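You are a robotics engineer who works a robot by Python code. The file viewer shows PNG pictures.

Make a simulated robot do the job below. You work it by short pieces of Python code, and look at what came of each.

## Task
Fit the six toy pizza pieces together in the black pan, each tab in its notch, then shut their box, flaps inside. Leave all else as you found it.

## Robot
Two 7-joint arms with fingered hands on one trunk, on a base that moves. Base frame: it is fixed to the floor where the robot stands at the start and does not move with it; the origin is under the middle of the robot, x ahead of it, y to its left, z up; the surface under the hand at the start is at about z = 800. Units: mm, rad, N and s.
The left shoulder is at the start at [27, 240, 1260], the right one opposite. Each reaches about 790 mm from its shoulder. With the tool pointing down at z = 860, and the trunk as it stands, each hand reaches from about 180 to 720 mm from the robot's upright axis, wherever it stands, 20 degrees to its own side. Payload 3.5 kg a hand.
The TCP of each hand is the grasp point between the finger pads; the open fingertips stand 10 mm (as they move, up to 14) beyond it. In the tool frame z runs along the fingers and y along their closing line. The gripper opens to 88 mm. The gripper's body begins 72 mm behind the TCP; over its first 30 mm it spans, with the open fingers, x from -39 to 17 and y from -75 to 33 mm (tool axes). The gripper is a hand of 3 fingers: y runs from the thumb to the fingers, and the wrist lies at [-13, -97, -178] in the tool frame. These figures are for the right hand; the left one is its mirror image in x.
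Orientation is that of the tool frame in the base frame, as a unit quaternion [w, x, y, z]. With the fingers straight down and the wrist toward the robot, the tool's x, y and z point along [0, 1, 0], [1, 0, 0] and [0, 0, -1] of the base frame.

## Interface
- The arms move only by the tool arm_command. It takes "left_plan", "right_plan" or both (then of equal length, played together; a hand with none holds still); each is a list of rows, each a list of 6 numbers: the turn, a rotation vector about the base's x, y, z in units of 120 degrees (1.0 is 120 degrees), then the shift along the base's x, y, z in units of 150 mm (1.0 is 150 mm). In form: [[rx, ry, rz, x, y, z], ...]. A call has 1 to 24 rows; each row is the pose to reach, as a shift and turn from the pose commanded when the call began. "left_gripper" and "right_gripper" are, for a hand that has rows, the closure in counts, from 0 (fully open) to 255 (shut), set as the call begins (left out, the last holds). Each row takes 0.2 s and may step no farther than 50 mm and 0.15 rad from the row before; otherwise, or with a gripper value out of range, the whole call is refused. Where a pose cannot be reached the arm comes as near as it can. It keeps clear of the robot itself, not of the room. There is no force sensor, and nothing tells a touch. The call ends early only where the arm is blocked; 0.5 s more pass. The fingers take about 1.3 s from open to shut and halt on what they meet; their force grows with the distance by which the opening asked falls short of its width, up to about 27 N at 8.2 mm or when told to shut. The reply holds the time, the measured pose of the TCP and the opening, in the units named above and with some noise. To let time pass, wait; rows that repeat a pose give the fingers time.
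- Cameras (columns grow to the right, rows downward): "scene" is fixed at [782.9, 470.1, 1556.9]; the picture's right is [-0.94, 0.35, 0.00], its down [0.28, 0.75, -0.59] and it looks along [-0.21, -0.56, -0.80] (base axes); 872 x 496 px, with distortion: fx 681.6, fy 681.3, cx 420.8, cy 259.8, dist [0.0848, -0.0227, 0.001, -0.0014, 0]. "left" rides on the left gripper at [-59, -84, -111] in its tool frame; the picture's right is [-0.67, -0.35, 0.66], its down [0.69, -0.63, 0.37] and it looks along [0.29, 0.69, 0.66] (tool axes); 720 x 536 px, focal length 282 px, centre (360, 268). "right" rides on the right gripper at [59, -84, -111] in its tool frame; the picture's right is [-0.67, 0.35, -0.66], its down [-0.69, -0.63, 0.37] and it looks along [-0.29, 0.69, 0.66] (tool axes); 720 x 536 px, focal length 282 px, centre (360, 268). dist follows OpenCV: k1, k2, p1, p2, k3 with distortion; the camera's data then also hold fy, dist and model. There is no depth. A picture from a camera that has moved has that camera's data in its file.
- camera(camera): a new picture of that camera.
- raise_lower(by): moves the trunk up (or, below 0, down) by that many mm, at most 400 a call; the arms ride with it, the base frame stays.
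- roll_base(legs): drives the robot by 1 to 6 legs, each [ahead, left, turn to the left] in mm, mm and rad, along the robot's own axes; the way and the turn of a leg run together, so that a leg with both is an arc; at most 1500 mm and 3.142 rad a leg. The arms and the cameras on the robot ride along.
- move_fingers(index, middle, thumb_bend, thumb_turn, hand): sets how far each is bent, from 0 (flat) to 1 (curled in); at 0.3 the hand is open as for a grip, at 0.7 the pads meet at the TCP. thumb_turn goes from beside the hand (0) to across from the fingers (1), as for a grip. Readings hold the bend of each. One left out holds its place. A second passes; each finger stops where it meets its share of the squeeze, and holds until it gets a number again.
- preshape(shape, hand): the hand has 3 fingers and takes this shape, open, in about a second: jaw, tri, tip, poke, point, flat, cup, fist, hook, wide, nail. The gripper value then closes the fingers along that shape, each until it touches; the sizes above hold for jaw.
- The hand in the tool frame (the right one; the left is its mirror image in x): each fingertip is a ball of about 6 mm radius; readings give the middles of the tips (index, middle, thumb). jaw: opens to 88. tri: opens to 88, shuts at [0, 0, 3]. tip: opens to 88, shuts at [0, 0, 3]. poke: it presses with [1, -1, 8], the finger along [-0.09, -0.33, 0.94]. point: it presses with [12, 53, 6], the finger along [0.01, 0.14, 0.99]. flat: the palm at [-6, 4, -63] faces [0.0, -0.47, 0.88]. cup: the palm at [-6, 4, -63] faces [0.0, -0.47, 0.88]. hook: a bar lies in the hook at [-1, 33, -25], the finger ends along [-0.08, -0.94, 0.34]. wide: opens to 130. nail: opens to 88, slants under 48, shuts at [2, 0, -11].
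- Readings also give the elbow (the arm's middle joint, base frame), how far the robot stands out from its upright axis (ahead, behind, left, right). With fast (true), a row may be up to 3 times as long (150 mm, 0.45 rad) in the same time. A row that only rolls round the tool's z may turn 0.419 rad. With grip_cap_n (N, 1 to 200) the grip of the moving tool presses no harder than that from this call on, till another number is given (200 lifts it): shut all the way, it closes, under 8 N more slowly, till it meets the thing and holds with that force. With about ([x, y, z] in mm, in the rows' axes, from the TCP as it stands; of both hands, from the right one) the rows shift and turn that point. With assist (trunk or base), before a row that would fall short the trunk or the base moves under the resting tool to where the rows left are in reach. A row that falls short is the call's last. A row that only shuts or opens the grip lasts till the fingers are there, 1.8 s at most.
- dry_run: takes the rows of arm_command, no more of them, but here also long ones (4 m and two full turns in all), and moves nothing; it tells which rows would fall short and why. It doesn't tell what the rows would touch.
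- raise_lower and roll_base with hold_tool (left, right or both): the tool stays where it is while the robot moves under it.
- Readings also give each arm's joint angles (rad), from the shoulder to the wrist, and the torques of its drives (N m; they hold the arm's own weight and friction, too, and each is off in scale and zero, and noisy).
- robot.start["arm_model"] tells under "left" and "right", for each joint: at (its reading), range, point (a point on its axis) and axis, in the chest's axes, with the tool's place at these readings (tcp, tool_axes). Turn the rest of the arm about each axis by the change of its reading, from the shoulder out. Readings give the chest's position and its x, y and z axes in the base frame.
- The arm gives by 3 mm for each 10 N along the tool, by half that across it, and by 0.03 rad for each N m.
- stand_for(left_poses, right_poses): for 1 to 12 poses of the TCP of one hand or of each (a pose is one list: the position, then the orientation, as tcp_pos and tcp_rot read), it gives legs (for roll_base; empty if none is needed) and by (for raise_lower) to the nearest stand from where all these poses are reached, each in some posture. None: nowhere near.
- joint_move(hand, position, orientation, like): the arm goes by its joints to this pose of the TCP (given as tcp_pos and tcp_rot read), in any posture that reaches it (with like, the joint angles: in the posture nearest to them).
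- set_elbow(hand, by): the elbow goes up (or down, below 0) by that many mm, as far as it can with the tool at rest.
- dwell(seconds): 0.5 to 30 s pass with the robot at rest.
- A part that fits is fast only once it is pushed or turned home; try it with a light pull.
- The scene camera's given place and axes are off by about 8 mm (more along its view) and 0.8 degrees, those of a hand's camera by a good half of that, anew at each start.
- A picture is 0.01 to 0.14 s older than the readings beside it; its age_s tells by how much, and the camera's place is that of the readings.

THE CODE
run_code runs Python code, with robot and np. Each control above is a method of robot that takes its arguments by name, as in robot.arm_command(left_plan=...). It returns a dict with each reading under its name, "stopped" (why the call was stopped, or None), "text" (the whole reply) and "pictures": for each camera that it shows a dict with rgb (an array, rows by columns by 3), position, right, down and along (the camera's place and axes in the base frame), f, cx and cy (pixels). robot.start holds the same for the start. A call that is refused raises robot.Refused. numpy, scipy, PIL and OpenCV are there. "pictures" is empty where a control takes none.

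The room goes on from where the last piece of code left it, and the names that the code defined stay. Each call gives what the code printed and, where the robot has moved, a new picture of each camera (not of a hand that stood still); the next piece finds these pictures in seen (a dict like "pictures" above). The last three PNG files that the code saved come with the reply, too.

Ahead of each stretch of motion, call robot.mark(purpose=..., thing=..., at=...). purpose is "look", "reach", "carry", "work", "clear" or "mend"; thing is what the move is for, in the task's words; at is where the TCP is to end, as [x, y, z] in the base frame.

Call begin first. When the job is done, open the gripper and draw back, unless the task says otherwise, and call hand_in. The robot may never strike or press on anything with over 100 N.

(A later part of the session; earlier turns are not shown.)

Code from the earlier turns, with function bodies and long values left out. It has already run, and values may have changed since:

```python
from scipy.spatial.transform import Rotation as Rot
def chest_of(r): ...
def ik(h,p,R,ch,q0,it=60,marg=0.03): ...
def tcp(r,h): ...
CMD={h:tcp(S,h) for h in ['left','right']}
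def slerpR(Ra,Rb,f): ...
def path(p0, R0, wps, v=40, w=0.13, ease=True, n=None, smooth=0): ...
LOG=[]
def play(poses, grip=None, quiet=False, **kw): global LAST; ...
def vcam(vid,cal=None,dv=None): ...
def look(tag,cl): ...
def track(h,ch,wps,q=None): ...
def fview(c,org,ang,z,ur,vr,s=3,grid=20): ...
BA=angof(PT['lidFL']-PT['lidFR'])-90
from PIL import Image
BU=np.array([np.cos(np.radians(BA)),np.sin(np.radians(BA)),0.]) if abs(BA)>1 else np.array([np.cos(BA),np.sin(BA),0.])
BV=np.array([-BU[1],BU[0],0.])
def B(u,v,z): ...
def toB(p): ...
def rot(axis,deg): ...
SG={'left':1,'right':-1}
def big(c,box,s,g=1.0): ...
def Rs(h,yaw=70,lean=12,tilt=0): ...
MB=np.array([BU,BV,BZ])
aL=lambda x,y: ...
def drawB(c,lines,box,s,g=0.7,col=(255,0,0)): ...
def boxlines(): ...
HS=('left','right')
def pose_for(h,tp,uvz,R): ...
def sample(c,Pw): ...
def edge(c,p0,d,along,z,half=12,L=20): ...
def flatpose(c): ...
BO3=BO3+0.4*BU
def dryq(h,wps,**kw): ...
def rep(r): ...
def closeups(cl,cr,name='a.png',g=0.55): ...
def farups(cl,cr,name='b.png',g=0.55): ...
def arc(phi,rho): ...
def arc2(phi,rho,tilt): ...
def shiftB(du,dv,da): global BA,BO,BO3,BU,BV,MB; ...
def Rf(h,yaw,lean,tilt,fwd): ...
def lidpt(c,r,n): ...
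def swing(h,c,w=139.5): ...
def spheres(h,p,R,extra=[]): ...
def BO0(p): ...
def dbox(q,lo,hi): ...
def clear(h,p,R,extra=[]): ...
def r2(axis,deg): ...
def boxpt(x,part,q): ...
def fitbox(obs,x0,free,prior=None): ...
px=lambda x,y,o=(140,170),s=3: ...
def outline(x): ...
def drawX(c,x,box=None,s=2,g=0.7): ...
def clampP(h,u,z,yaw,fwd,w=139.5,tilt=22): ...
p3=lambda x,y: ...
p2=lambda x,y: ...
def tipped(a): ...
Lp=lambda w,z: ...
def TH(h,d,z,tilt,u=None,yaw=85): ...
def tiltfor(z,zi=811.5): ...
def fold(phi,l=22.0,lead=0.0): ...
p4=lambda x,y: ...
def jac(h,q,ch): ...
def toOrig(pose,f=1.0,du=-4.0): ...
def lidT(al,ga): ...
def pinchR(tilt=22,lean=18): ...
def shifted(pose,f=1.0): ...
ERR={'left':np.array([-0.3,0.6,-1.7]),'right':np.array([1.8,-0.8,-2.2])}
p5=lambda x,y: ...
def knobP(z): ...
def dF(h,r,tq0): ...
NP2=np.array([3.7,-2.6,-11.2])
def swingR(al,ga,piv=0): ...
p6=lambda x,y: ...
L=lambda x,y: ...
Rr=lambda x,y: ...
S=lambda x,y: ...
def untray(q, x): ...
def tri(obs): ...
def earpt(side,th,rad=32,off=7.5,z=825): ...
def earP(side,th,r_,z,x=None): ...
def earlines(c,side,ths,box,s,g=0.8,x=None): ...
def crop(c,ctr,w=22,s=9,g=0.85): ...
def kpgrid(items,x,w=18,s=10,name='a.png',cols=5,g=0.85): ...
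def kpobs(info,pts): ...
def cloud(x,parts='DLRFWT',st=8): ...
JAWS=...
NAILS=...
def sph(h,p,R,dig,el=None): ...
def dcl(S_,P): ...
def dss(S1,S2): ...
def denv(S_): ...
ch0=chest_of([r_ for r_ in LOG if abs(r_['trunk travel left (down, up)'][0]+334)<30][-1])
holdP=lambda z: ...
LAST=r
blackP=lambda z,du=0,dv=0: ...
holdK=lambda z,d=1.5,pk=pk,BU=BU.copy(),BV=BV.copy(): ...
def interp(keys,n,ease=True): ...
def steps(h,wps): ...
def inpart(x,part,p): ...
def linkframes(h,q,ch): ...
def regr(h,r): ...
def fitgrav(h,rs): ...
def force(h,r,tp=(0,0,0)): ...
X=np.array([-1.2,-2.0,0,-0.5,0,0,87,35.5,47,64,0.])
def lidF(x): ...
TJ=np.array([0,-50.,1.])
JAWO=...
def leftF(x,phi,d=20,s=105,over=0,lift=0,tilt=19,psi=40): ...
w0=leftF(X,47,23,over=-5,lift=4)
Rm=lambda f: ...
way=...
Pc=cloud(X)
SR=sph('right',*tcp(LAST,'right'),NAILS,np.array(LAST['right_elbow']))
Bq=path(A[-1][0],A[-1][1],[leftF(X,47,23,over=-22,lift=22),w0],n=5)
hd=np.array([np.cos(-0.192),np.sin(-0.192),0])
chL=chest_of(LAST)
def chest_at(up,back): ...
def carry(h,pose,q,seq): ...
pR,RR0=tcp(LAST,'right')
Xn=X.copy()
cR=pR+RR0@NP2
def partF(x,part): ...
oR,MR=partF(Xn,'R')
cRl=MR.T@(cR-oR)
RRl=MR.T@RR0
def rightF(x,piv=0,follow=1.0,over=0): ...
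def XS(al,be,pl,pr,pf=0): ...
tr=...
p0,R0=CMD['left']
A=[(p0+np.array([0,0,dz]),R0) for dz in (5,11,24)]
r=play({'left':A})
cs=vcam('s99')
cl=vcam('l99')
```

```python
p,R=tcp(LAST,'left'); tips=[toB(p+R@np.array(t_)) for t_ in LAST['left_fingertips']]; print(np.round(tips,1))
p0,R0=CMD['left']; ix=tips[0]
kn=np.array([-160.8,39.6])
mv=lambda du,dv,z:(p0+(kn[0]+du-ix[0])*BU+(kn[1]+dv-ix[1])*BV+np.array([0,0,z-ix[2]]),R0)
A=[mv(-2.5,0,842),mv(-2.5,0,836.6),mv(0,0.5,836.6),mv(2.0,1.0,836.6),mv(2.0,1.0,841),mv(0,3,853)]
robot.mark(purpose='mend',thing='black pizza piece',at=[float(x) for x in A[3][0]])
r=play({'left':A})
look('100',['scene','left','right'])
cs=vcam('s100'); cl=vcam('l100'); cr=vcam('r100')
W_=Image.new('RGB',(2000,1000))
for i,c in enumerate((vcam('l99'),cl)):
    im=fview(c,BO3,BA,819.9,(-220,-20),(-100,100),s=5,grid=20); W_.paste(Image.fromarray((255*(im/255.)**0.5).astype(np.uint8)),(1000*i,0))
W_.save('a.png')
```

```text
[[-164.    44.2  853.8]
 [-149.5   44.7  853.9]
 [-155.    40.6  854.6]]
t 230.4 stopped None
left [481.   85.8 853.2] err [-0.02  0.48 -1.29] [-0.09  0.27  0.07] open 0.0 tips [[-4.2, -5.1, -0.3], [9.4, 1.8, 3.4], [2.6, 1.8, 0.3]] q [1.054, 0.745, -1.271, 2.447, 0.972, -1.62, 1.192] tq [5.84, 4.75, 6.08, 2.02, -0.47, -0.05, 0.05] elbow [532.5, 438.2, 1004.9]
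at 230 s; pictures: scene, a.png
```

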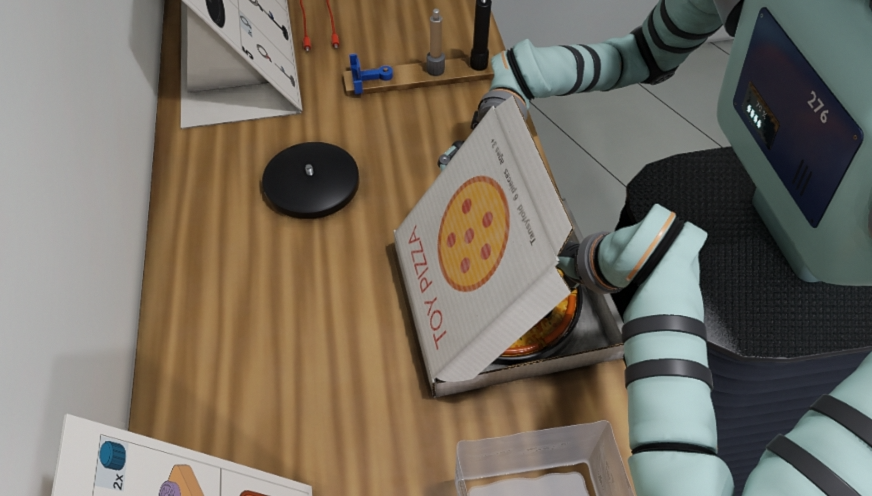

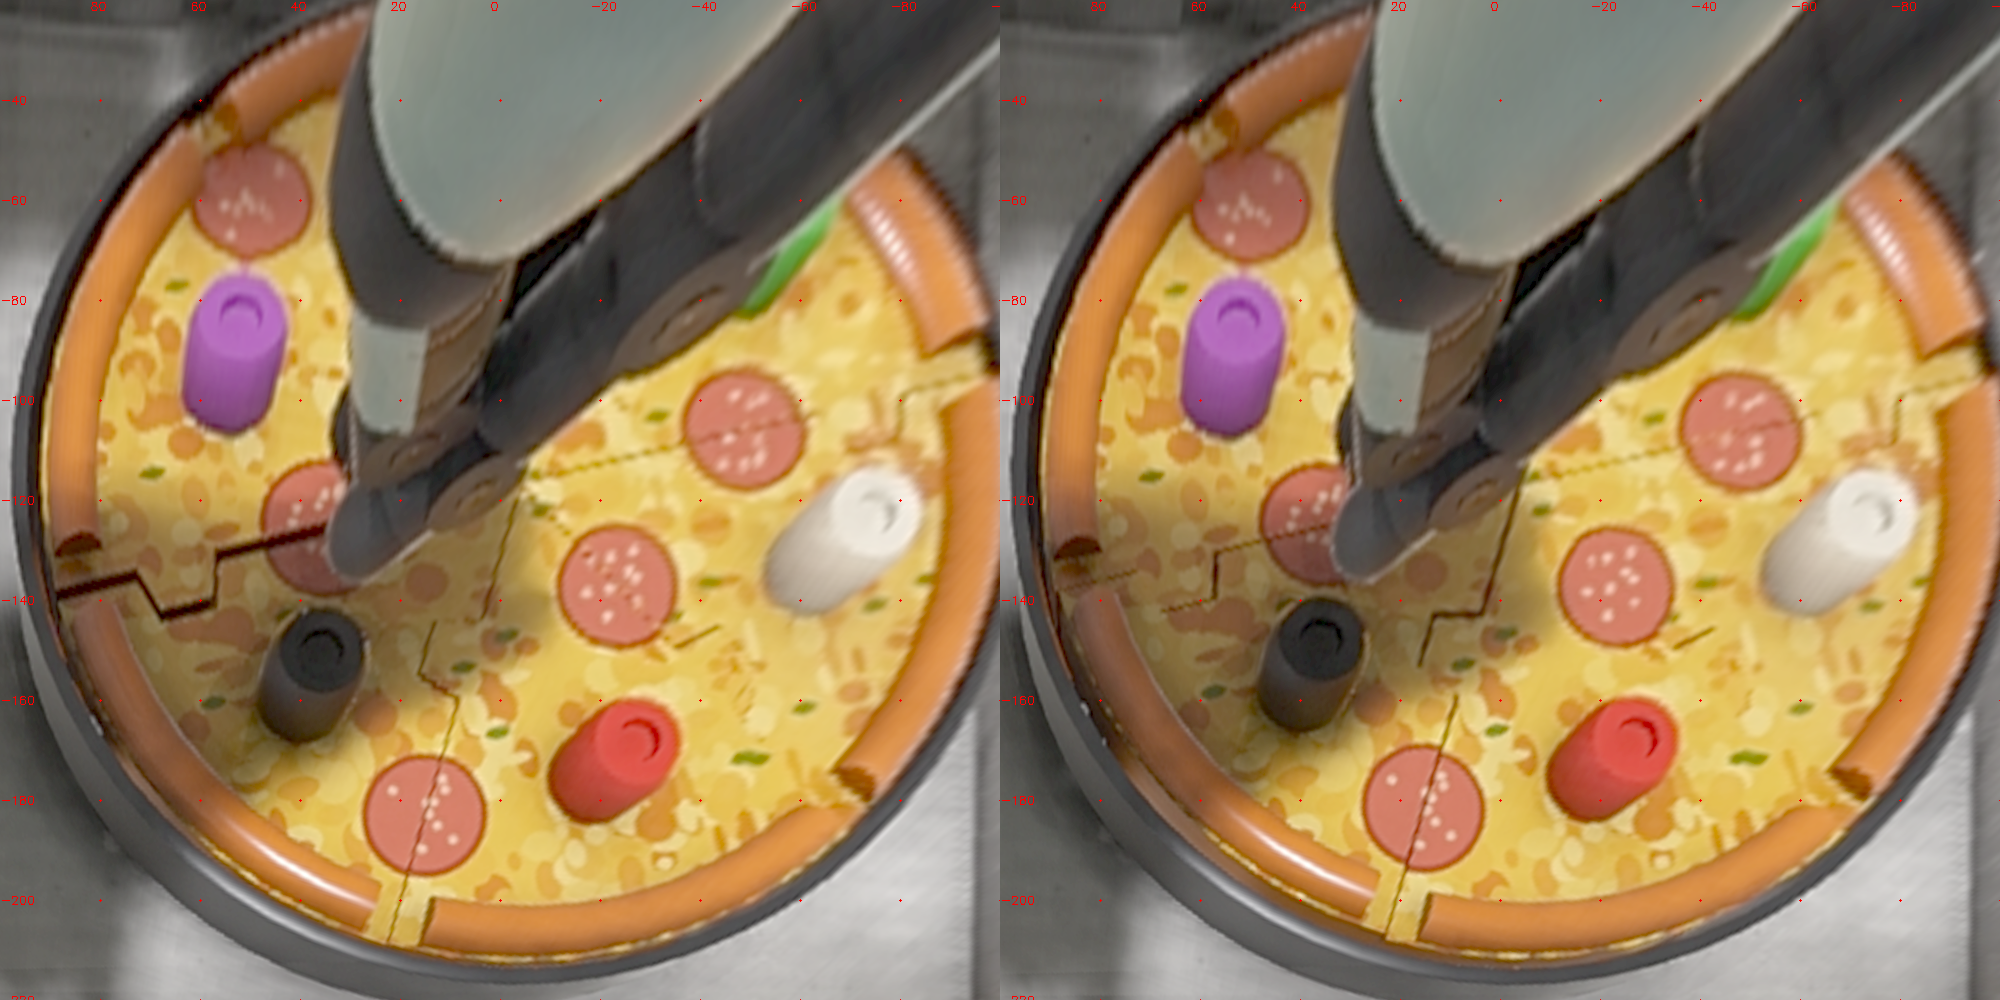

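```python
def flapF(h,x,phi,d=20,s=150,over=0,lift=0,tilt=19,psi=40):
    o,M=lidF(x); f=np.radians(phi); t=np.radians(tilt); g=SG[h]
    c=o+M@np.array([s,g*(110.5+d*np.cos(f)+7.5*np.sin(f)-over),-d*np.sin(f)+7.5*np.cos(f)+lift])
    y=M@np.array([0,-g*np.cos(t),np.sin(t)]); z=M@np.array([0,-g*np.sin(t),-np.cos(t)]); R=np.array([np.cross(y,z),y,z]).T
    R2=rot(y,psi)@R
    if ((-R2[:,2])@M[:,0])*psi<0: R2=rot(y,-psi)@R
    return (c-R2@TJ,R2)
print(SG)
def tuckF(x,s,n,pitch,v=0,tp=TJ,yaw=0):
    o,M=lidF(x); t=np.radians(pitch)
    y=M@np.array([-np.cos(t),0,np.sin(t)]); z=M@np.array([-np.sin(t),0,-np.cos(t)]); R=np.array([np.cross(y,z),y,z]).T
    R=rot(M[:,2],yaw)@R
    return (o+M@np.array([s,v,n])-R@np.asarray(tp),R)
def braceF(u,z=826,lean=10,v=0): 
    R=Rs('left',90,lean,0); return (B(u,v,z)-R@np.array([0,0,2.]),R)
x14=XS(89,14,88,88)
for up,back in [(0,140),(50,140),(0,110)]:
    seq=[(up*t,0) for t in np.linspace(0,1,8)]+[(up,back*t) for t in np.linspace(0,1,8)]; c_=chest_at(up,back)
    qL,eL=carry('left',tcp(LAST,'left'),LAST['left_joint angles'],seq); qR,eR_=carry('right',tcp(LAST,'right'),LAST['right_joint angles'],seq)
    print('== up',up,'back',back,qL.round(2),qR.round(2))
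    Ls=[(B(-165,120,868),Rm(0.1)),(B(-135,185,915),Rm(0.35)),(B(-85,190,985),Rm(0.7)),flapF('left',X,47,23,over=-40,lift=40),flapF('left',X,47,23),flapF('left',XS(88,35,92,92),92,psi=35),flapF('left',x14,92,psi=25),braceF(0,890),braceF(14)]
    for w,(e,q,el),dg in zip(Ls,track('left',c_,Ls,qL),[JAWS]*3+[JAWO]*6): print('  L',toB(w[0]).round(),e,q,toB(el).round(),denv(sph('left',*w,dg,el)))
    pr,Rr_=tcp(LAST,'right'); wr=flapF('right',X,60,23)
    Rs_=[(pr-35*Rr_[:,2],Rr_),(B(-105,-200,925),slerpR(Rr_,wr[1],0.2)),(B(-70,-200,985),slerpR(Rr_,wr[1],0.7)),flapF('right',X,60,23,over=-40,lift=40),wr,flapF('right',XS(88,35,92,92),92,psi=35),flapF('right',x14,92,psi=25),tuckF(x14,270,30,10),tuckF(x14,266,-8,10),tuckF(x14,225,-36,32),tuckF(XS(90,0,88,88),235,8,5)]
    for w,(e,q,el) in zip(Rs_,track('right',c_,Rs_,qR)): print('  R',toB(w[0]).round(),e,q,toB(el).round(),denv(sph('right',*w,JAWO,el)),'wrist',toB(w[0]+w[1]@np.array([-13,-97,-178])).round())
tk=[tuckF(x14,266,-8,10),tuckF(x14,225,-36,32)]
qq=lambda w:[float(v) for v in w[0]]+[float(v) for v in Rot.from_matrix(w[1]).as_quat()[[3,0,1,2]]]
print(robot.stand_for(left_poses=[qq(braceF(14))]*2,right_poses=[qq(w) for w in tk]))
```

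```text
{'left': 1, 'right': -1}
== up 0 back 140 [ 1.18  0.77 -1.18  1.98  1.13 -1.2   0.71] [ 0.4   0.48 -0.16  1.8   1.72 -0.88 -2.41]
  L [-165.  120.  868.] 0.0 [ 1.1   1.07 -1.13  2.13  1.26 -1.03  0.51] [-309.  476. 1073.] {'tub': 55, 'table': 57}
  L [-135.  185.  915.] 0.0 [ 1.15  1.28 -1.07  1.98  1.87 -0.91 -0.04] [-338.  513. 1122.] {'tub': 18}
  L [-85. 190. 985.] 0.0 [ 1.28  1.19 -1.    1.6   2.43 -1.23 -0.27] [-308.  487. 1134.] {'tub': 66}
  L [-38. 123. 994.] 0.0 [ 1.41  0.87 -1.02  1.15  2.62 -1.43 -0.3 ] [-253.  404. 1120.] {'tub': 79}
  L [-72.  83. 972.] 0.0 [ 1.37  0.87 -1.05  1.36  2.49 -1.24 -0.24] [-257.  408. 1109.] {}
  L [-121.   69.  926.] 0.0 [ 1.21  0.99 -1.08  1.8   1.99 -0.8  -0.27] [-287.  452. 1085.] {'tub': 85}
  L [-144.   70.  876.] 0.0 [ 1.05  1.   -1.09  1.92  1.65 -0.59 -0.37] [-309.  466. 1051.] {'tub': 38, 'table': 52}
  L [ -0.   0. 892.] 0.0 [ 1.47  0.48 -1.16  0.98  2.05 -1.11 -0.62] [-230.  291. 1090.] {'table': 82}
  L [ 14.   0. 828.] 0.0 [ 1.4   0.33 -1.12  0.7   2.06 -1.08 -0.85] [-239.  254. 1057.] {'tub': 80, 'table': 18}
  R [ -97. -126.  920.] 0.001 [ 0.3   0.51 -0.14  1.92  1.72 -0.88 -2.39] [-509. -338.  874.] {'table': 56} wrist [-243. -263.  953.]
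  R [-105. -200.  925.] 0.001 [ 0.33  0.8  -0.09  1.93  1.84 -0.99 -1.85] [-505. -407.  927.] {'table': 89} wrist [-240. -328. 1005.]
  R [ -70. -200.  985.] 0.0 [ 1.02  1.03 -0.53  1.49  2.31 -1.47 -0.75] [-373. -417. 1066.] {} wrist [-111. -326. 1139.]
  R [ -44. -123.  991.] 0.0 [ 1.38  0.74 -0.81  0.92  2.62 -1.78 -0.3 ] [-291. -324. 1101.] {} wrist [ -12. -262. 1136.]
  R [-77. -83. 970.] 0.0 [ 1.28  0.77 -0.81  1.21  2.49 -1.58 -0.24] [-305. -340. 1078.] {} wrist [ -46. -222. 1115.]
  R [-123.  -71.  926.] 0.0 [ 1.    0.88 -0.72  1.68  2.12 -1.21 -0.39] [-359. -387. 1030.] {} wrist [-134. -213. 1072.]
  R [-145.  -71.  876.] 0.0 [ 0.78  0.87 -0.66  1.81  1.92 -1.05 -0.63] [-400. -397.  985.] {'table': 52} wrist [-177. -217. 1014.]
  R [-202.   -0.  934.] 0.0 [ 1.27  0.59 -1.02  2.16  1.63 -2.35  2.37] [-291. -290. 1047.] {} wrist [-287.  -13. 1119.]
  R [-208.   -0.  897.] 0.001 [ 1.16  0.56 -1.05  2.15  1.47 -2.31  2.32] [-305. -291. 1014.] {'table': 83} wrist [-292.  -12. 1081.]
  R [-177.   -0.  878.] 0.0 [ 1.08  0.56 -1.23  2.18  0.84 -2.17  2.26] [-323. -297.  988.] {'table': 55} wrist [-325.  -12. 1018.]
  R [-183.   -0.  856.] 0.001 [ 1.08  0.56 -1.16  2.1   1.06 -2.1   2.19] [-320. -296.  991.] {'table': 44} wrist [-296.  -12. 1025.]
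== up 50 back 140 [ 1.12  0.72 -1.31  1.85  1.   -1.02  0.66] [ 0.36  0.41 -0.18  1.62  1.83 -0.88 -2.67]
  L [-165.  120.  868.] 0.0 [ 1.08  1.01 -1.3   2.    1.12 -0.85  0.48] [-314.  466. 1117.] {'tub': 55, 'table': 57}
  L [-135.  185.  915.] 0.0 [ 1.19  1.22 -1.32  1.88  1.83 -0.7  -0.18] [-335.  501. 1174.] {'tub': 18}
  L [-85. 190. 985.] 0.0 [ 1.27  1.14 -1.19  1.52  2.47 -1.08 -0.46] [-312.  478. 1182.] {'tub': 66}
  L [-38. 123. 994.] 0.0 [ 1.37  0.8  -1.18  1.03  2.7  -1.35 -0.49] [-260.  390. 1163.] {'tub': 79}
  L [-72.  83. 972.] 0.0 [ 1.34  0.81 -1.21  1.24  2.57 -1.15 -0.44] [-263.  395. 1153.] {}
  L [-121.   69.  926.] 0.0 [ 1.21  0.94 -1.28  1.68  2.08 -0.63 -0.51] [-290.  440. 1137.] {'tub': 85}
  L [-144.   70.  876.] 0.0 [ 1.08  0.94 -1.32  1.77  1.77 -0.39 -0.63] [-308.  452. 1105.] {'tub': 38, 'table': 52}
  L [ -0.   0. 892.] 0.0 [ 1.42  0.36 -1.28  0.75  2.19 -1.02 -0.85] [-247.  262. 1128.] {'table': 82}
  L [ 14.   0. 828.] 0.068 [ 1.39  0.04 -1.14  0.11  2.31 -1.11 -1.26] [-273.  175. 1100.] {'table': 18}
  R [ -97. -126.  920.] 0.001 [ 0.25  0.44 -0.17  1.74  1.83 -0.88 -2.64] [-523. -317.  917.] {'table': 56} wrist [-243. -263.  953.]
  R [-105. -200.  925.] 0.001 [ 0.29  0.73 -0.17  1.78  1.87 -0.94 -2.07] [-519. -390.  966.] {'table': 89} wrist [-240. -328. 1005.]
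  R [ -70. -200.  985.] 0.0 [ 0.94  0.95 -0.58  1.4   2.26 -1.41 -0.88] [-384. -406. 1096.] {} wrist [-111. -326. 1139.]
  R [ -44. -123.  991.] 0.0 [ 1.31  0.63 -0.82  0.75  2.58 -1.77 -0.45] [-297. -300. 1135.] {} wrist [ -12. -262. 1136.]
  R [-77. -83. 970.] 0.0 [ 1.19  0.68 -0.84  1.07  2.46 -1.56 -0.38] [-315. -323. 1109.] {} wrist [ -46. -222. 1115.]
  R [-123.  -71.  926.] 0.0 [ 0.91  0.8  -0.76  1.56  2.09 -1.17 -0.54] [-373. -372. 1059.] {} wrist [-134. -213. 1072.]
  R [-145.  -71.  876.] 0.001 [ 0.7   0.78 -0.71  1.66  1.93 -1.01 -0.81] [-414. -379. 1016.] {'table': 52} wrist [-177. -217. 1014.]
  R [-202.   -0.  934.] 0.0 [ 0.84  0.34 -0.8   2.07  1.29 -2.47  2.06] [-364. -255.  985.] {} wrist [-287.  -13. 1119.]
  R [-208.   -0.  897.] 0.001 [ 0.78  0.37 -0.87  2.05  1.11 -2.3   1.96] [-379. -264.  973.] {'table': 83} wrist [-292.  -12. 1081.]
  R [-177.   -0.  878.] 0.0 [ 0.78  0.47 -1.13  2.04  0.5  -1.93  1.95] [-385. -290.  978.] {'table': 55} wrist [-325.  -12. 1018.]
  R [-183.   -0.  856.] 0.001 [ 0.79  0.44 -1.05  1.97  0.75 -1.95  1.89] [-382. -282.  978.] {'table': 44} wrist [-296.  -12. 1025.]
== up 0 back 110 [ 1.15  0.78 -1.19  2.09  1.08 -1.27  0.81] [ 0.32  0.49 -0.16  1.92  1.67 -0.87 -2.36]
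  L [-165.  120.  868.] 0.0 [ 1.07  1.1  -1.13  2.24  1.2  -1.07  0.61] [-287.  483. 1072.] {'tub': 55, 'table': 57}
  L [-135.  185.  915.] 0.0 [ 1.12  1.35 -1.08  2.11  1.8  -0.86  0.03] [-323.  523. 1130.] {'tub': 18}
  L [-85. 190. 985.] 0.0 [ 1.26  1.27 -1.    1.75  2.41 -1.16 -0.24] [-296.  502. 1142.] {'tub': 66}
  L [-38. 123. 994.] 0.0 [ 1.38  0.96 -1.03  1.35  2.59 -1.34 -0.26] [-237.  429. 1122.] {'tub': 79}
  L [-72.  83. 972.] 0.0 [ 1.35  0.95 -1.07  1.53  2.45 -1.16 -0.19] [-237.  428. 1112.] {}
  L [-121.   69.  926.] 0.0 [ 1.2   1.06 -1.11  1.93  1.89 -0.74 -0.17] [-265.  464. 1093.] {'tub': 85}
  L [-144.   70.  876.] 0.0 [ 1.04  1.05 -1.13  2.04  1.49 -0.55 -0.21] [-287.  476. 1057.] {'tub': 38, 'table': 52}
  L [ -0.   0. 892.] 0.0 [ 1.46  0.57 -1.22  1.2   1.99 -1.04 -0.49] [-202.  316. 1094.] {'table': 82}
  L [ 14.   0. 828.] 0.0 [ 1.37  0.46 -1.2   1.    1.97 -0.99 -0.68] [-208.  292. 1057.] {'tub': 74, 'table': 18}
  R [ -97. -126.  920.] 0.001 [ 0.21  0.53 -0.14  2.03  1.68 -0.87 -2.36] [-506. -343.  870.] {'table': 56} wrist [-243. -263.  953.]
  R [-105. -200.  925.] 0.001 [ 0.23  0.81 -0.05  2.04  1.81 -0.98 -1.83] [-503. -413.  925.] {'table': 89} wrist [-240. -328. 1005.]
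  R [ -70. -200.  985.] 0.0 [ 0.94  1.09 -0.49  1.64  2.3  -1.43 -0.7 ] [-366. -436. 1064.] {} wrist [-111. -326. 1139.]
  R [ -44. -123.  991.] 0.001 [ 1.3   0.84 -0.79  1.16  2.59 -1.68 -0.24] [-280. -356. 1092.] {} wrist [ -12. -262. 1136.]
  R [-77. -83. 970.] 0.0 [ 1.22  0.85 -0.8   1.4   2.46 -1.51 -0.18] [-291. -365. 1072.] {} wrist [ -46. -222. 1115.]
  R [-123.  -71.  926.] 0.0 [ 0.94  0.93 -0.71  1.82  2.07 -1.17 -0.32] [-345. -404. 1028.] {} wrist [-134. -213. 1072.]
  R [-145.  -71.  876.] 0.0 [ 0.72  0.91 -0.65  1.94  1.86 -1.01 -0.56] [-387. -411.  984.] {'table': 52} wrist [-177. -217. 1014.]
  R [-202.   -0.  934.] 0.0 [ 1.27  0.58 -1.05  2.25  1.72 -2.47  2.55] [-260. -289. 1047.] {} wrist [-287.  -13. 1119.]
  R [-208.   -0.  897.] 0.001 [ 1.15  0.54 -1.08  2.24  1.55 -2.45  2.48] [-276. -289. 1008.] {'table': 83} wrist [-292.  -12. 1081.]
  R [-177.   -0.  878.] 0.0 [ 1.06  0.54 -1.27  2.26  0.9  -2.32  2.39] [-294. -296.  982.] {'table': 55} wrist [-325.  -12. 1018.]
  R [-183.   -0.  856.] 0.001 [ 1.07  0.55 -1.2   2.19  1.11 -2.23  2.32] [-293. -297.  985.] {'table': 44} wrist [-296.  -12. 1025.]
{'stopped': None, 'text': 'legs: [[-75.0, 75.0, 0.0], [0.0, 0.0, -0.262]]\nby: 0.0', 'legs': [[-75.0, 75.0, 0.0], [0.0, 0.0, -0.262]], 'by': 0.0, 'pictures': {}}
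at 230 s; pictures: scene
```

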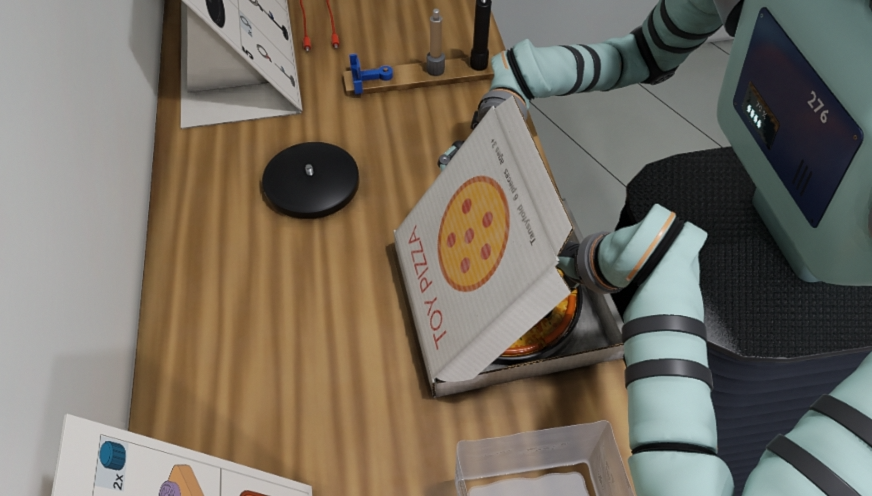

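```python
before={h:tcp(LAST,h) for h in HS}
robot.mark(purpose='reach',thing='box flaps (stand back for room)',at=[float(x) for x in CMD['left'][0]])
r=robot.roll_base(legs=[[-140,0,0]],hold_tool='both'); LAST=r; LOG.append(r)
print(r['text'])
for h in HS:
    p,R=tcp(r,h); print(h,(MB@(p-before[h][0])).round(1),np.degrees(Rot.from_matrix(R@before[h][1].T).as_rotvec()).round(2))
look('101',['scene','left','right'])
cs=vcam('s101'); cl=vcam('l101'); cr=vcam('r101')
drawX(cs,X,(330,80,680,430),3.5).save('a.png'); drawX(cr,X,None,2).save('b.png')
```

```text
t: 234.1
left_tcp_pos: [481.0, 85.4, 853.6]
left_tcp_rot: [-0.015, 0.984, 0.147, 0.101]
left_opening: 0.0
left_shape: jaw
left_bend: [0.73, 0.71, 0.74, 1.0]
left_fingertips: [[-4.2, -5.0, 1.8], [9.4, 1.8, 3.4], [2.6, 1.8, 0.3]]
left_joint angles: [1.175, 0.771, -1.171, 2.0, 1.131, -1.223, 0.723]
left_joint torques: [7.61, 6.47, 7.64, 1.98, -0.48, 0.08, 0.04]
left_elbow: [414.4, 457.6, 1039.5]
right_tcp_pos: [553.0, -79.2, 921.0]
right_tcp_rot: [0.712, -0.139, 0.688, -0.027]
right_opening: 0.0
right_shape: nail
right_bend: [0.76, 1.0, 0.5, 1.0]
right_fingertips: [[2.6, 2.8, -9.5], [-6.7, -2.5, -49.5], [2.1, -9.3, -12.0]]
right_joint angles: [0.4, 0.483, -0.161, 1.817, 1.716, -0.887, -2.398]
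right_joint torques: [7.72, 6.24, 1.74, 2.95, -0.02, 0.17, 0.17]
right_elbow: [113.7, -234.9, 874.4]
trunk travel left (down, up): [-213.0, 241.0]
robot x, y, heading: [20.7, 155.5, -0.187]
stands out: [572.0, 256.0, 433.0, 436.0]
chest position: [39.7, 151.0, 1135.3]
chest axes: [[0.9697, -0.1876, -0.1567], [0.1899, 0.9818, 0.0002], [0.1538, -0.0299, 0.9876]]
left [ 0.  -0.4  0.4] [0. 0. 0.]
right [ 0.5 -0.   0.6] [-0.    0.02  0.16]
at 234 s; pictures: scene, a.png, b.png
```

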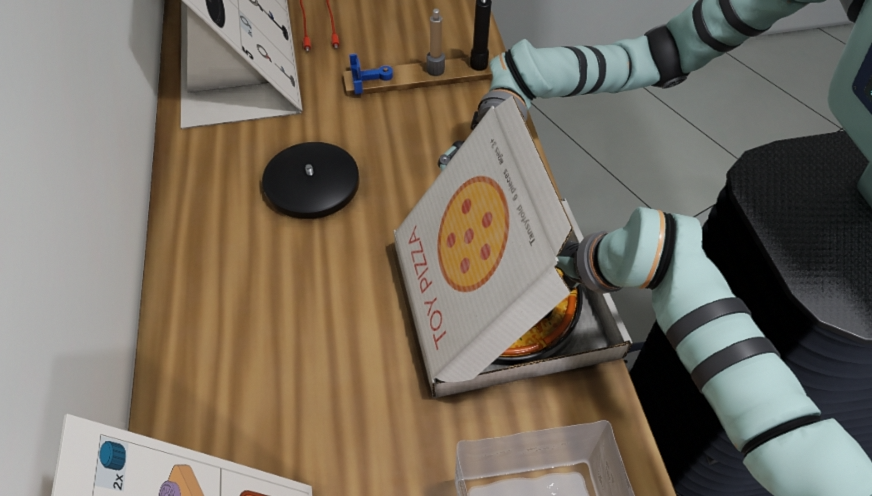

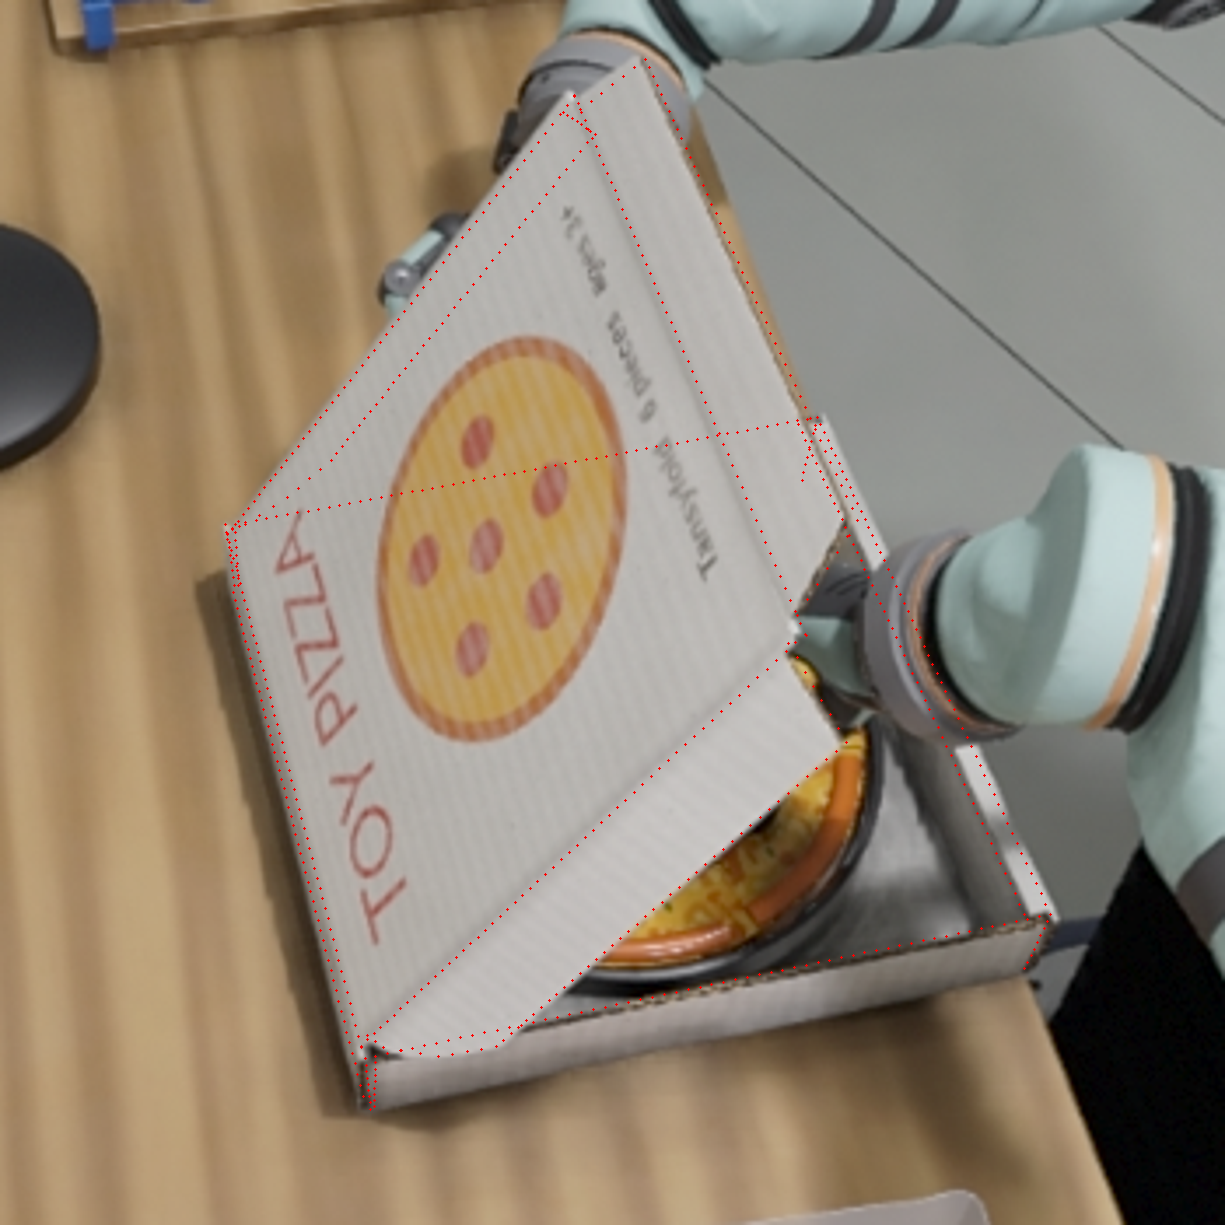

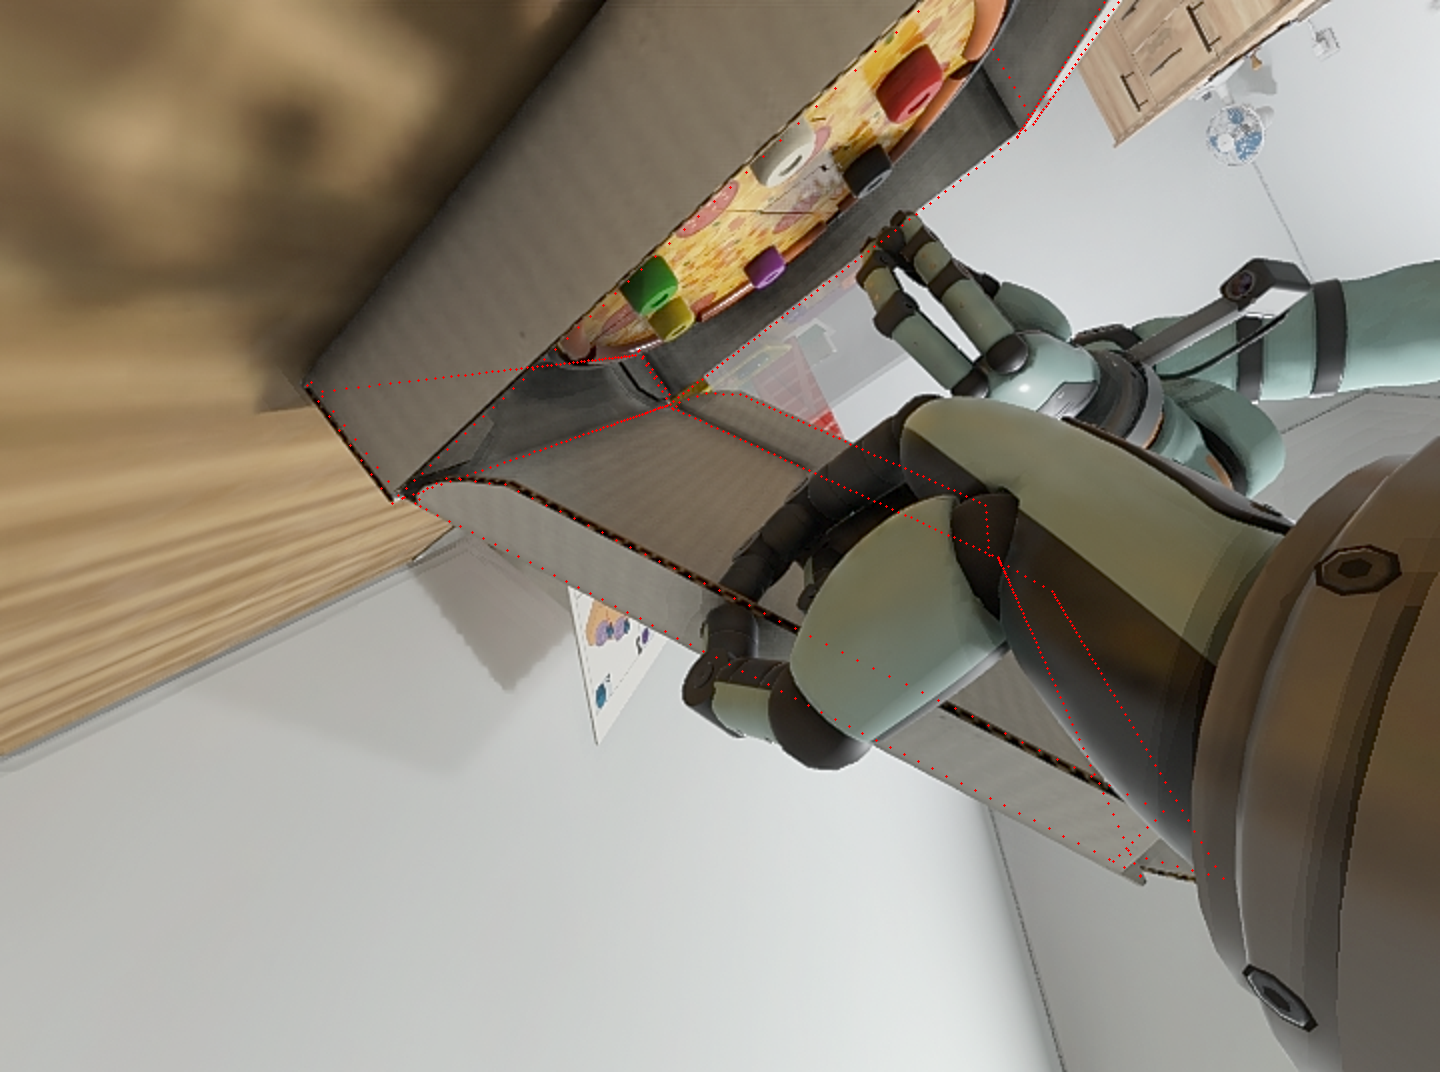

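```python
for h in HS: CMD[h]=tcp(LAST,h); ERR[h]=np.zeros(3)
X=np.array([-1.0,-1.6,0,-0.5,0,0,87,35.3,47,64,0.])
FT={'left':[np.array([-5,49,2.]),np.array([9,50,3.])],'right':[np.array([5,49,2.]),np.array([-9,50,3.])]}
def flapG(h,x,phi,d=20,s=150,over=0,lift=0,gap=0,psi=40):
    o,M=lidF(x)
    def low(t):
        p,R=flapF(h,x,phi,d,s,0,0,t,psi); return min((p+R@f-o)@M[:,2] for f in FT[h])-7.5-gap
    from scipy.optimize import brentq
    t=brentq(low,-5,45); return flapF(h,x,phi,d,s,over,lift,t,psi)
w0=flapG('left',X,47,23,over=-4); wpre=flapG('left',X,47,23,over=-10,lift=12)
p0,R0=CMD['left']; Rm=lambda f:slerpR(R0,w0[1],f)
way=[(B(-165,115,868),Rm(0.1)),(B(-145,168,925),Rm(0.35)),(B(-90,180,985),Rm(0.7)),(B(-45,150,1008),Rm(0.95))]
A=path(p0,R0,way,v=38,w=0.12); print(len(A),steps('left',A))
Bq=path(A[-1][0],A[-1][1],[flapG('left',X,47,23,over=-28,lift=34),wpre],n=7)
Pc=cloud(X,st=5)
for i,(w,(e,q,el)) in enumerate(zip(A+Bq,track('left',chest_of(LAST),A+Bq,LAST['left_joint angles']))):
    S_=sph('left',*w,JAWS if i<len(A) else JAWO,el); print(i,toB(w[0]).round(),e,q,toB(el).round(),denv(S_),dcl(S_,{k:Pc[k] for k in 'DFLT'}))
print(dryq('left',A+Bq))
```

```text
9 (np.float64(37.5), np.float64(0.095))
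0 [-157.   59.  857.] 0.0 [ 1.16  0.84 -1.16  2.03  1.16 -1.18  0.67] [-276.  420. 1045.] {'table': 46} {'D': 46, 'F': 47, 'L': 26, 'T': 43}
1 [-162.   95.  864.] 0.001 [ 1.12  0.97 -1.13  2.1   1.23 -1.11  0.58] [-293.  455. 1059.] {'tub': 73, 'table': 53} {'D': 55, 'F': 59, 'L': 28, 'T': 18}
2 [-161.  126.  880.] 0.0 [ 1.12  1.1  -1.1   2.12  1.38 -1.02  0.43] [-308.  481. 1081.] {'tub': 54, 'table': 70} {'D': 60, 'F': 69, 'L': 32, 'T': 29}
3 [-151.  151.  907.] 0.0 [ 1.16  1.2  -1.07  2.07  1.65 -0.97  0.21] [-320.  498. 1106.] {'tub': 46} {'D': 45, 'F': 58, 'L': 18, 'T': 62}
4 [-137.  170.  934.] 0.0 [ 1.19  1.24 -1.03  1.97  1.94 -1.02  0.  ] [-324.  505. 1121.] {'tub': 41} {'D': 36, 'F': 48, 'L': 6, 'T': 95}
5 [-112.  175.  961.] 0.0 [ 1.24  1.2  -0.99  1.79  2.22 -1.15 -0.14] [-312.  494. 1126.] {'tub': 54} {'D': 34, 'F': 48, 'L': 8, 'T': 122}
6 [-87. 178. 987.] 0.0 [ 1.31  1.13 -0.98  1.58  2.43 -1.33 -0.22] [-295.  475. 1129.] {'tub': 73} {'D': 36, 'F': 56, 'L': 32, 'T': 147}
7 [ -58.  159. 1001.] 0.0 [ 1.4   0.99 -1.    1.32  2.58 -1.49 -0.25] [-267.  436. 1129.] {} {'D': 42, 'F': 63, 'L': 41, 'T': 154}
8 [ -45.  150. 1008.] 0.0 [ 1.44  0.92 -1.    1.18  2.65 -1.57 -0.26] [-255.  415. 1131.] {} {'D': 48, 'F': 72, 'L': 48, 'T': 159}
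9 [ -45.  144. 1005.] 0.0 [ 1.44  0.9  -1.01  1.17  2.64 -1.56 -0.27] [-253.  412. 1129.] {'tub': 83} {'D': 45, 'F': 72, 'L': 47, 'T': 159}
10 [ -45.  133. 1000.] 0.001 [ 1.44  0.88 -1.01  1.17  2.63 -1.55 -0.27] [-251.  405. 1126.] {'tub': 82} {'D': 42, 'F': 72, 'L': 49, 'T': 155}
11 [-46. 122. 994.] 0.001 [ 1.44  0.85 -1.02  1.15  2.62 -1.53 -0.27] [-248.  397. 1122.] {'tub': 82} {'D': 39, 'F': 73, 'L': 52, 'T': 150}
12 [-46. 111. 989.] 0.001 [ 1.44  0.82 -1.02  1.14  2.61 -1.52 -0.27] [-245.  391. 1119.] {'tub': 84} {'D': 36, 'F': 73, 'L': 46, 'T': 141}
13 [-53. 103. 984.] 0.0 [ 1.43  0.82 -1.02  1.18  2.58 -1.48 -0.26] [-246.  391. 1116.] {'tub': 86} {'D': 27, 'F': 67, 'L': 35, 'T': 134}
14 [-61.  96. 979.] 0.0 [ 1.41  0.83 -1.03  1.23  2.55 -1.44 -0.25] [-247.  393. 1113.] {'tub': 89} {'D': 18, 'F': 60, 'L': 22, 'T': 127}
15 [-65.  92. 977.] 0.0 [ 1.41  0.83 -1.03  1.26  2.54 -1.42 -0.24] [-247.  394. 1111.] {} {'D': 14, 'F': 57, 'L': 17, 'T': 124}
every row is in reach
at 234 s; pictures: scene
```

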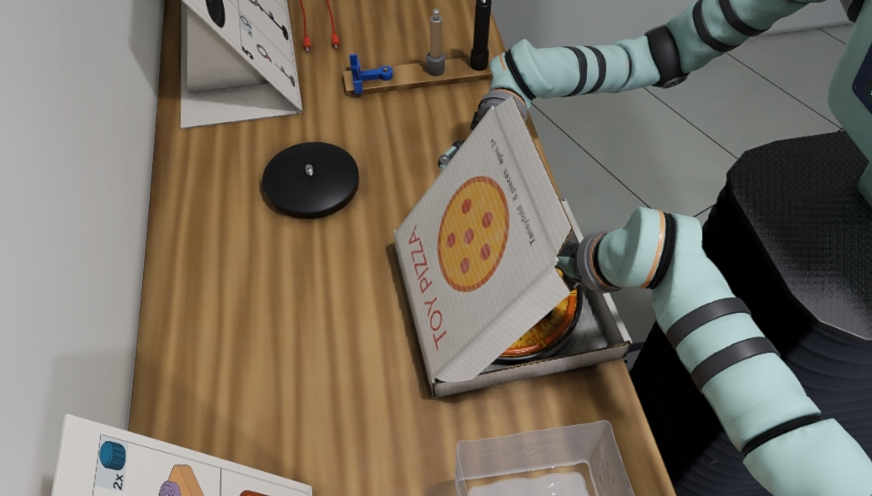

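```python
way=[(B(-172,122,872),Rm(0.1)),(B(-158,184,934),Rm(0.35)),(B(-98,198,992),Rm(0.7)),(B(-45,158,1008),Rm(0.95))]
A=path(p0,R0,way,v=40,w=0.12); print(len(A),steps('left',A))
Bq=path(A[-1][0],A[-1][1],[flapG('left',X,47,23,over=-28,lift=34),wpre],n=7)
ok=True
for i,(w,(e,q,el)) in enumerate(zip(A+Bq,track('left',chest_of(LAST),A+Bq,LAST['left_joint angles']))):
    S_=sph('left',*w,JAWS if i<len(A) else JAWO,el); d1=denv(S_); d2=dcl(S_,{k:Pc[k] for k in 'DFLT'})
    if i<len(A): print(i,d1,d2); ok&=min(list(d1.values())+list(d2.values()))>=17
if ok:
    robot.mark(purpose='reach',thing='left side flap and lid',at=[float(x) for x in w0[0]])
    r=play({'left':A})
    r=play({'left':Bq},grip={'left':0})
    look('102',['scene','left','right'])
    cs=vcam('s102'); cl=vcam('l102'); cr=vcam('r102')
    drawX(cs,X,(330,80,680,430),3.5).save('a.png'); drawX(cl,X,None,2).save('b.png')
```

```text
10 (np.float64(36.6), np.float64(0.09))
0 {'table': 47} {'D': 47, 'F': 48, 'L': 28, 'T': 44}
1 {'tub': 77, 'table': 55} {'D': 57, 'F': 60, 'L': 31, 'T': 21}
2 {'tub': 58, 'table': 65} {'D': 71, 'F': 78, 'L': 44, 'T': 25}
3 {'tub': 51} {'D': 60, 'F': 69, 'L': 34, 'T': 58}
4 {'tub': 37} {'D': 56, 'F': 64, 'L': 24, 'T': 93}
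5 {'tub': 40} {'D': 50, 'F': 60, 'L': 26, 'T': 121}
6 {'tub': 58} {'D': 50, 'F': 65, 'L': 29, 'T': 146}
7 {'tub': 77} {'D': 49, 'F': 64, 'L': 44, 'T': 159}
8 {} {'D': 49, 'F': 67, 'L': 49, 'T': 159}
9 {} {'D': 53, 'F': 75, 'L': 53, 'T': 160}
t 236.5 stopped None
left [ 604.6  189.2 1007.7] err [ 0.08 -1.35 -0.3 ] [ 0.21  0.03 -0.11] open 0.0 tips [[-4.2, -5.0, 1.8], [9.4, 1.8, 3.4], [2.6, 1.8, 0.3]] q [1.433, 0.939, -0.995, 1.194, 2.653, -1.585, -0.26] tq [9.68, 7.59, 6.91, 1.09, 0.32, 0.16, -0.01] elbow [424.5, 474.7, 1133.0]
t 238.9 stopped None
left [576.5 128.6 976.5] err [-0.21  0.92 -0.06] [-0.04 -0.31 -0.24] open 82.5 tips [[-4.9, 49.1, 1.5], [9.2, 50.1, 2.7], [0.1, -50.3, 1.3]] q [1.395, 0.836, -1.009, 1.281, 2.524, -1.426, -0.223] tq [9.66, 8.68, 7.55, 1.29, 0.39, 0.27, 0.02] elbow [429.4, 453.8, 1110.9]
at 239 s; pictures: scene, left, a.png, b.png
```

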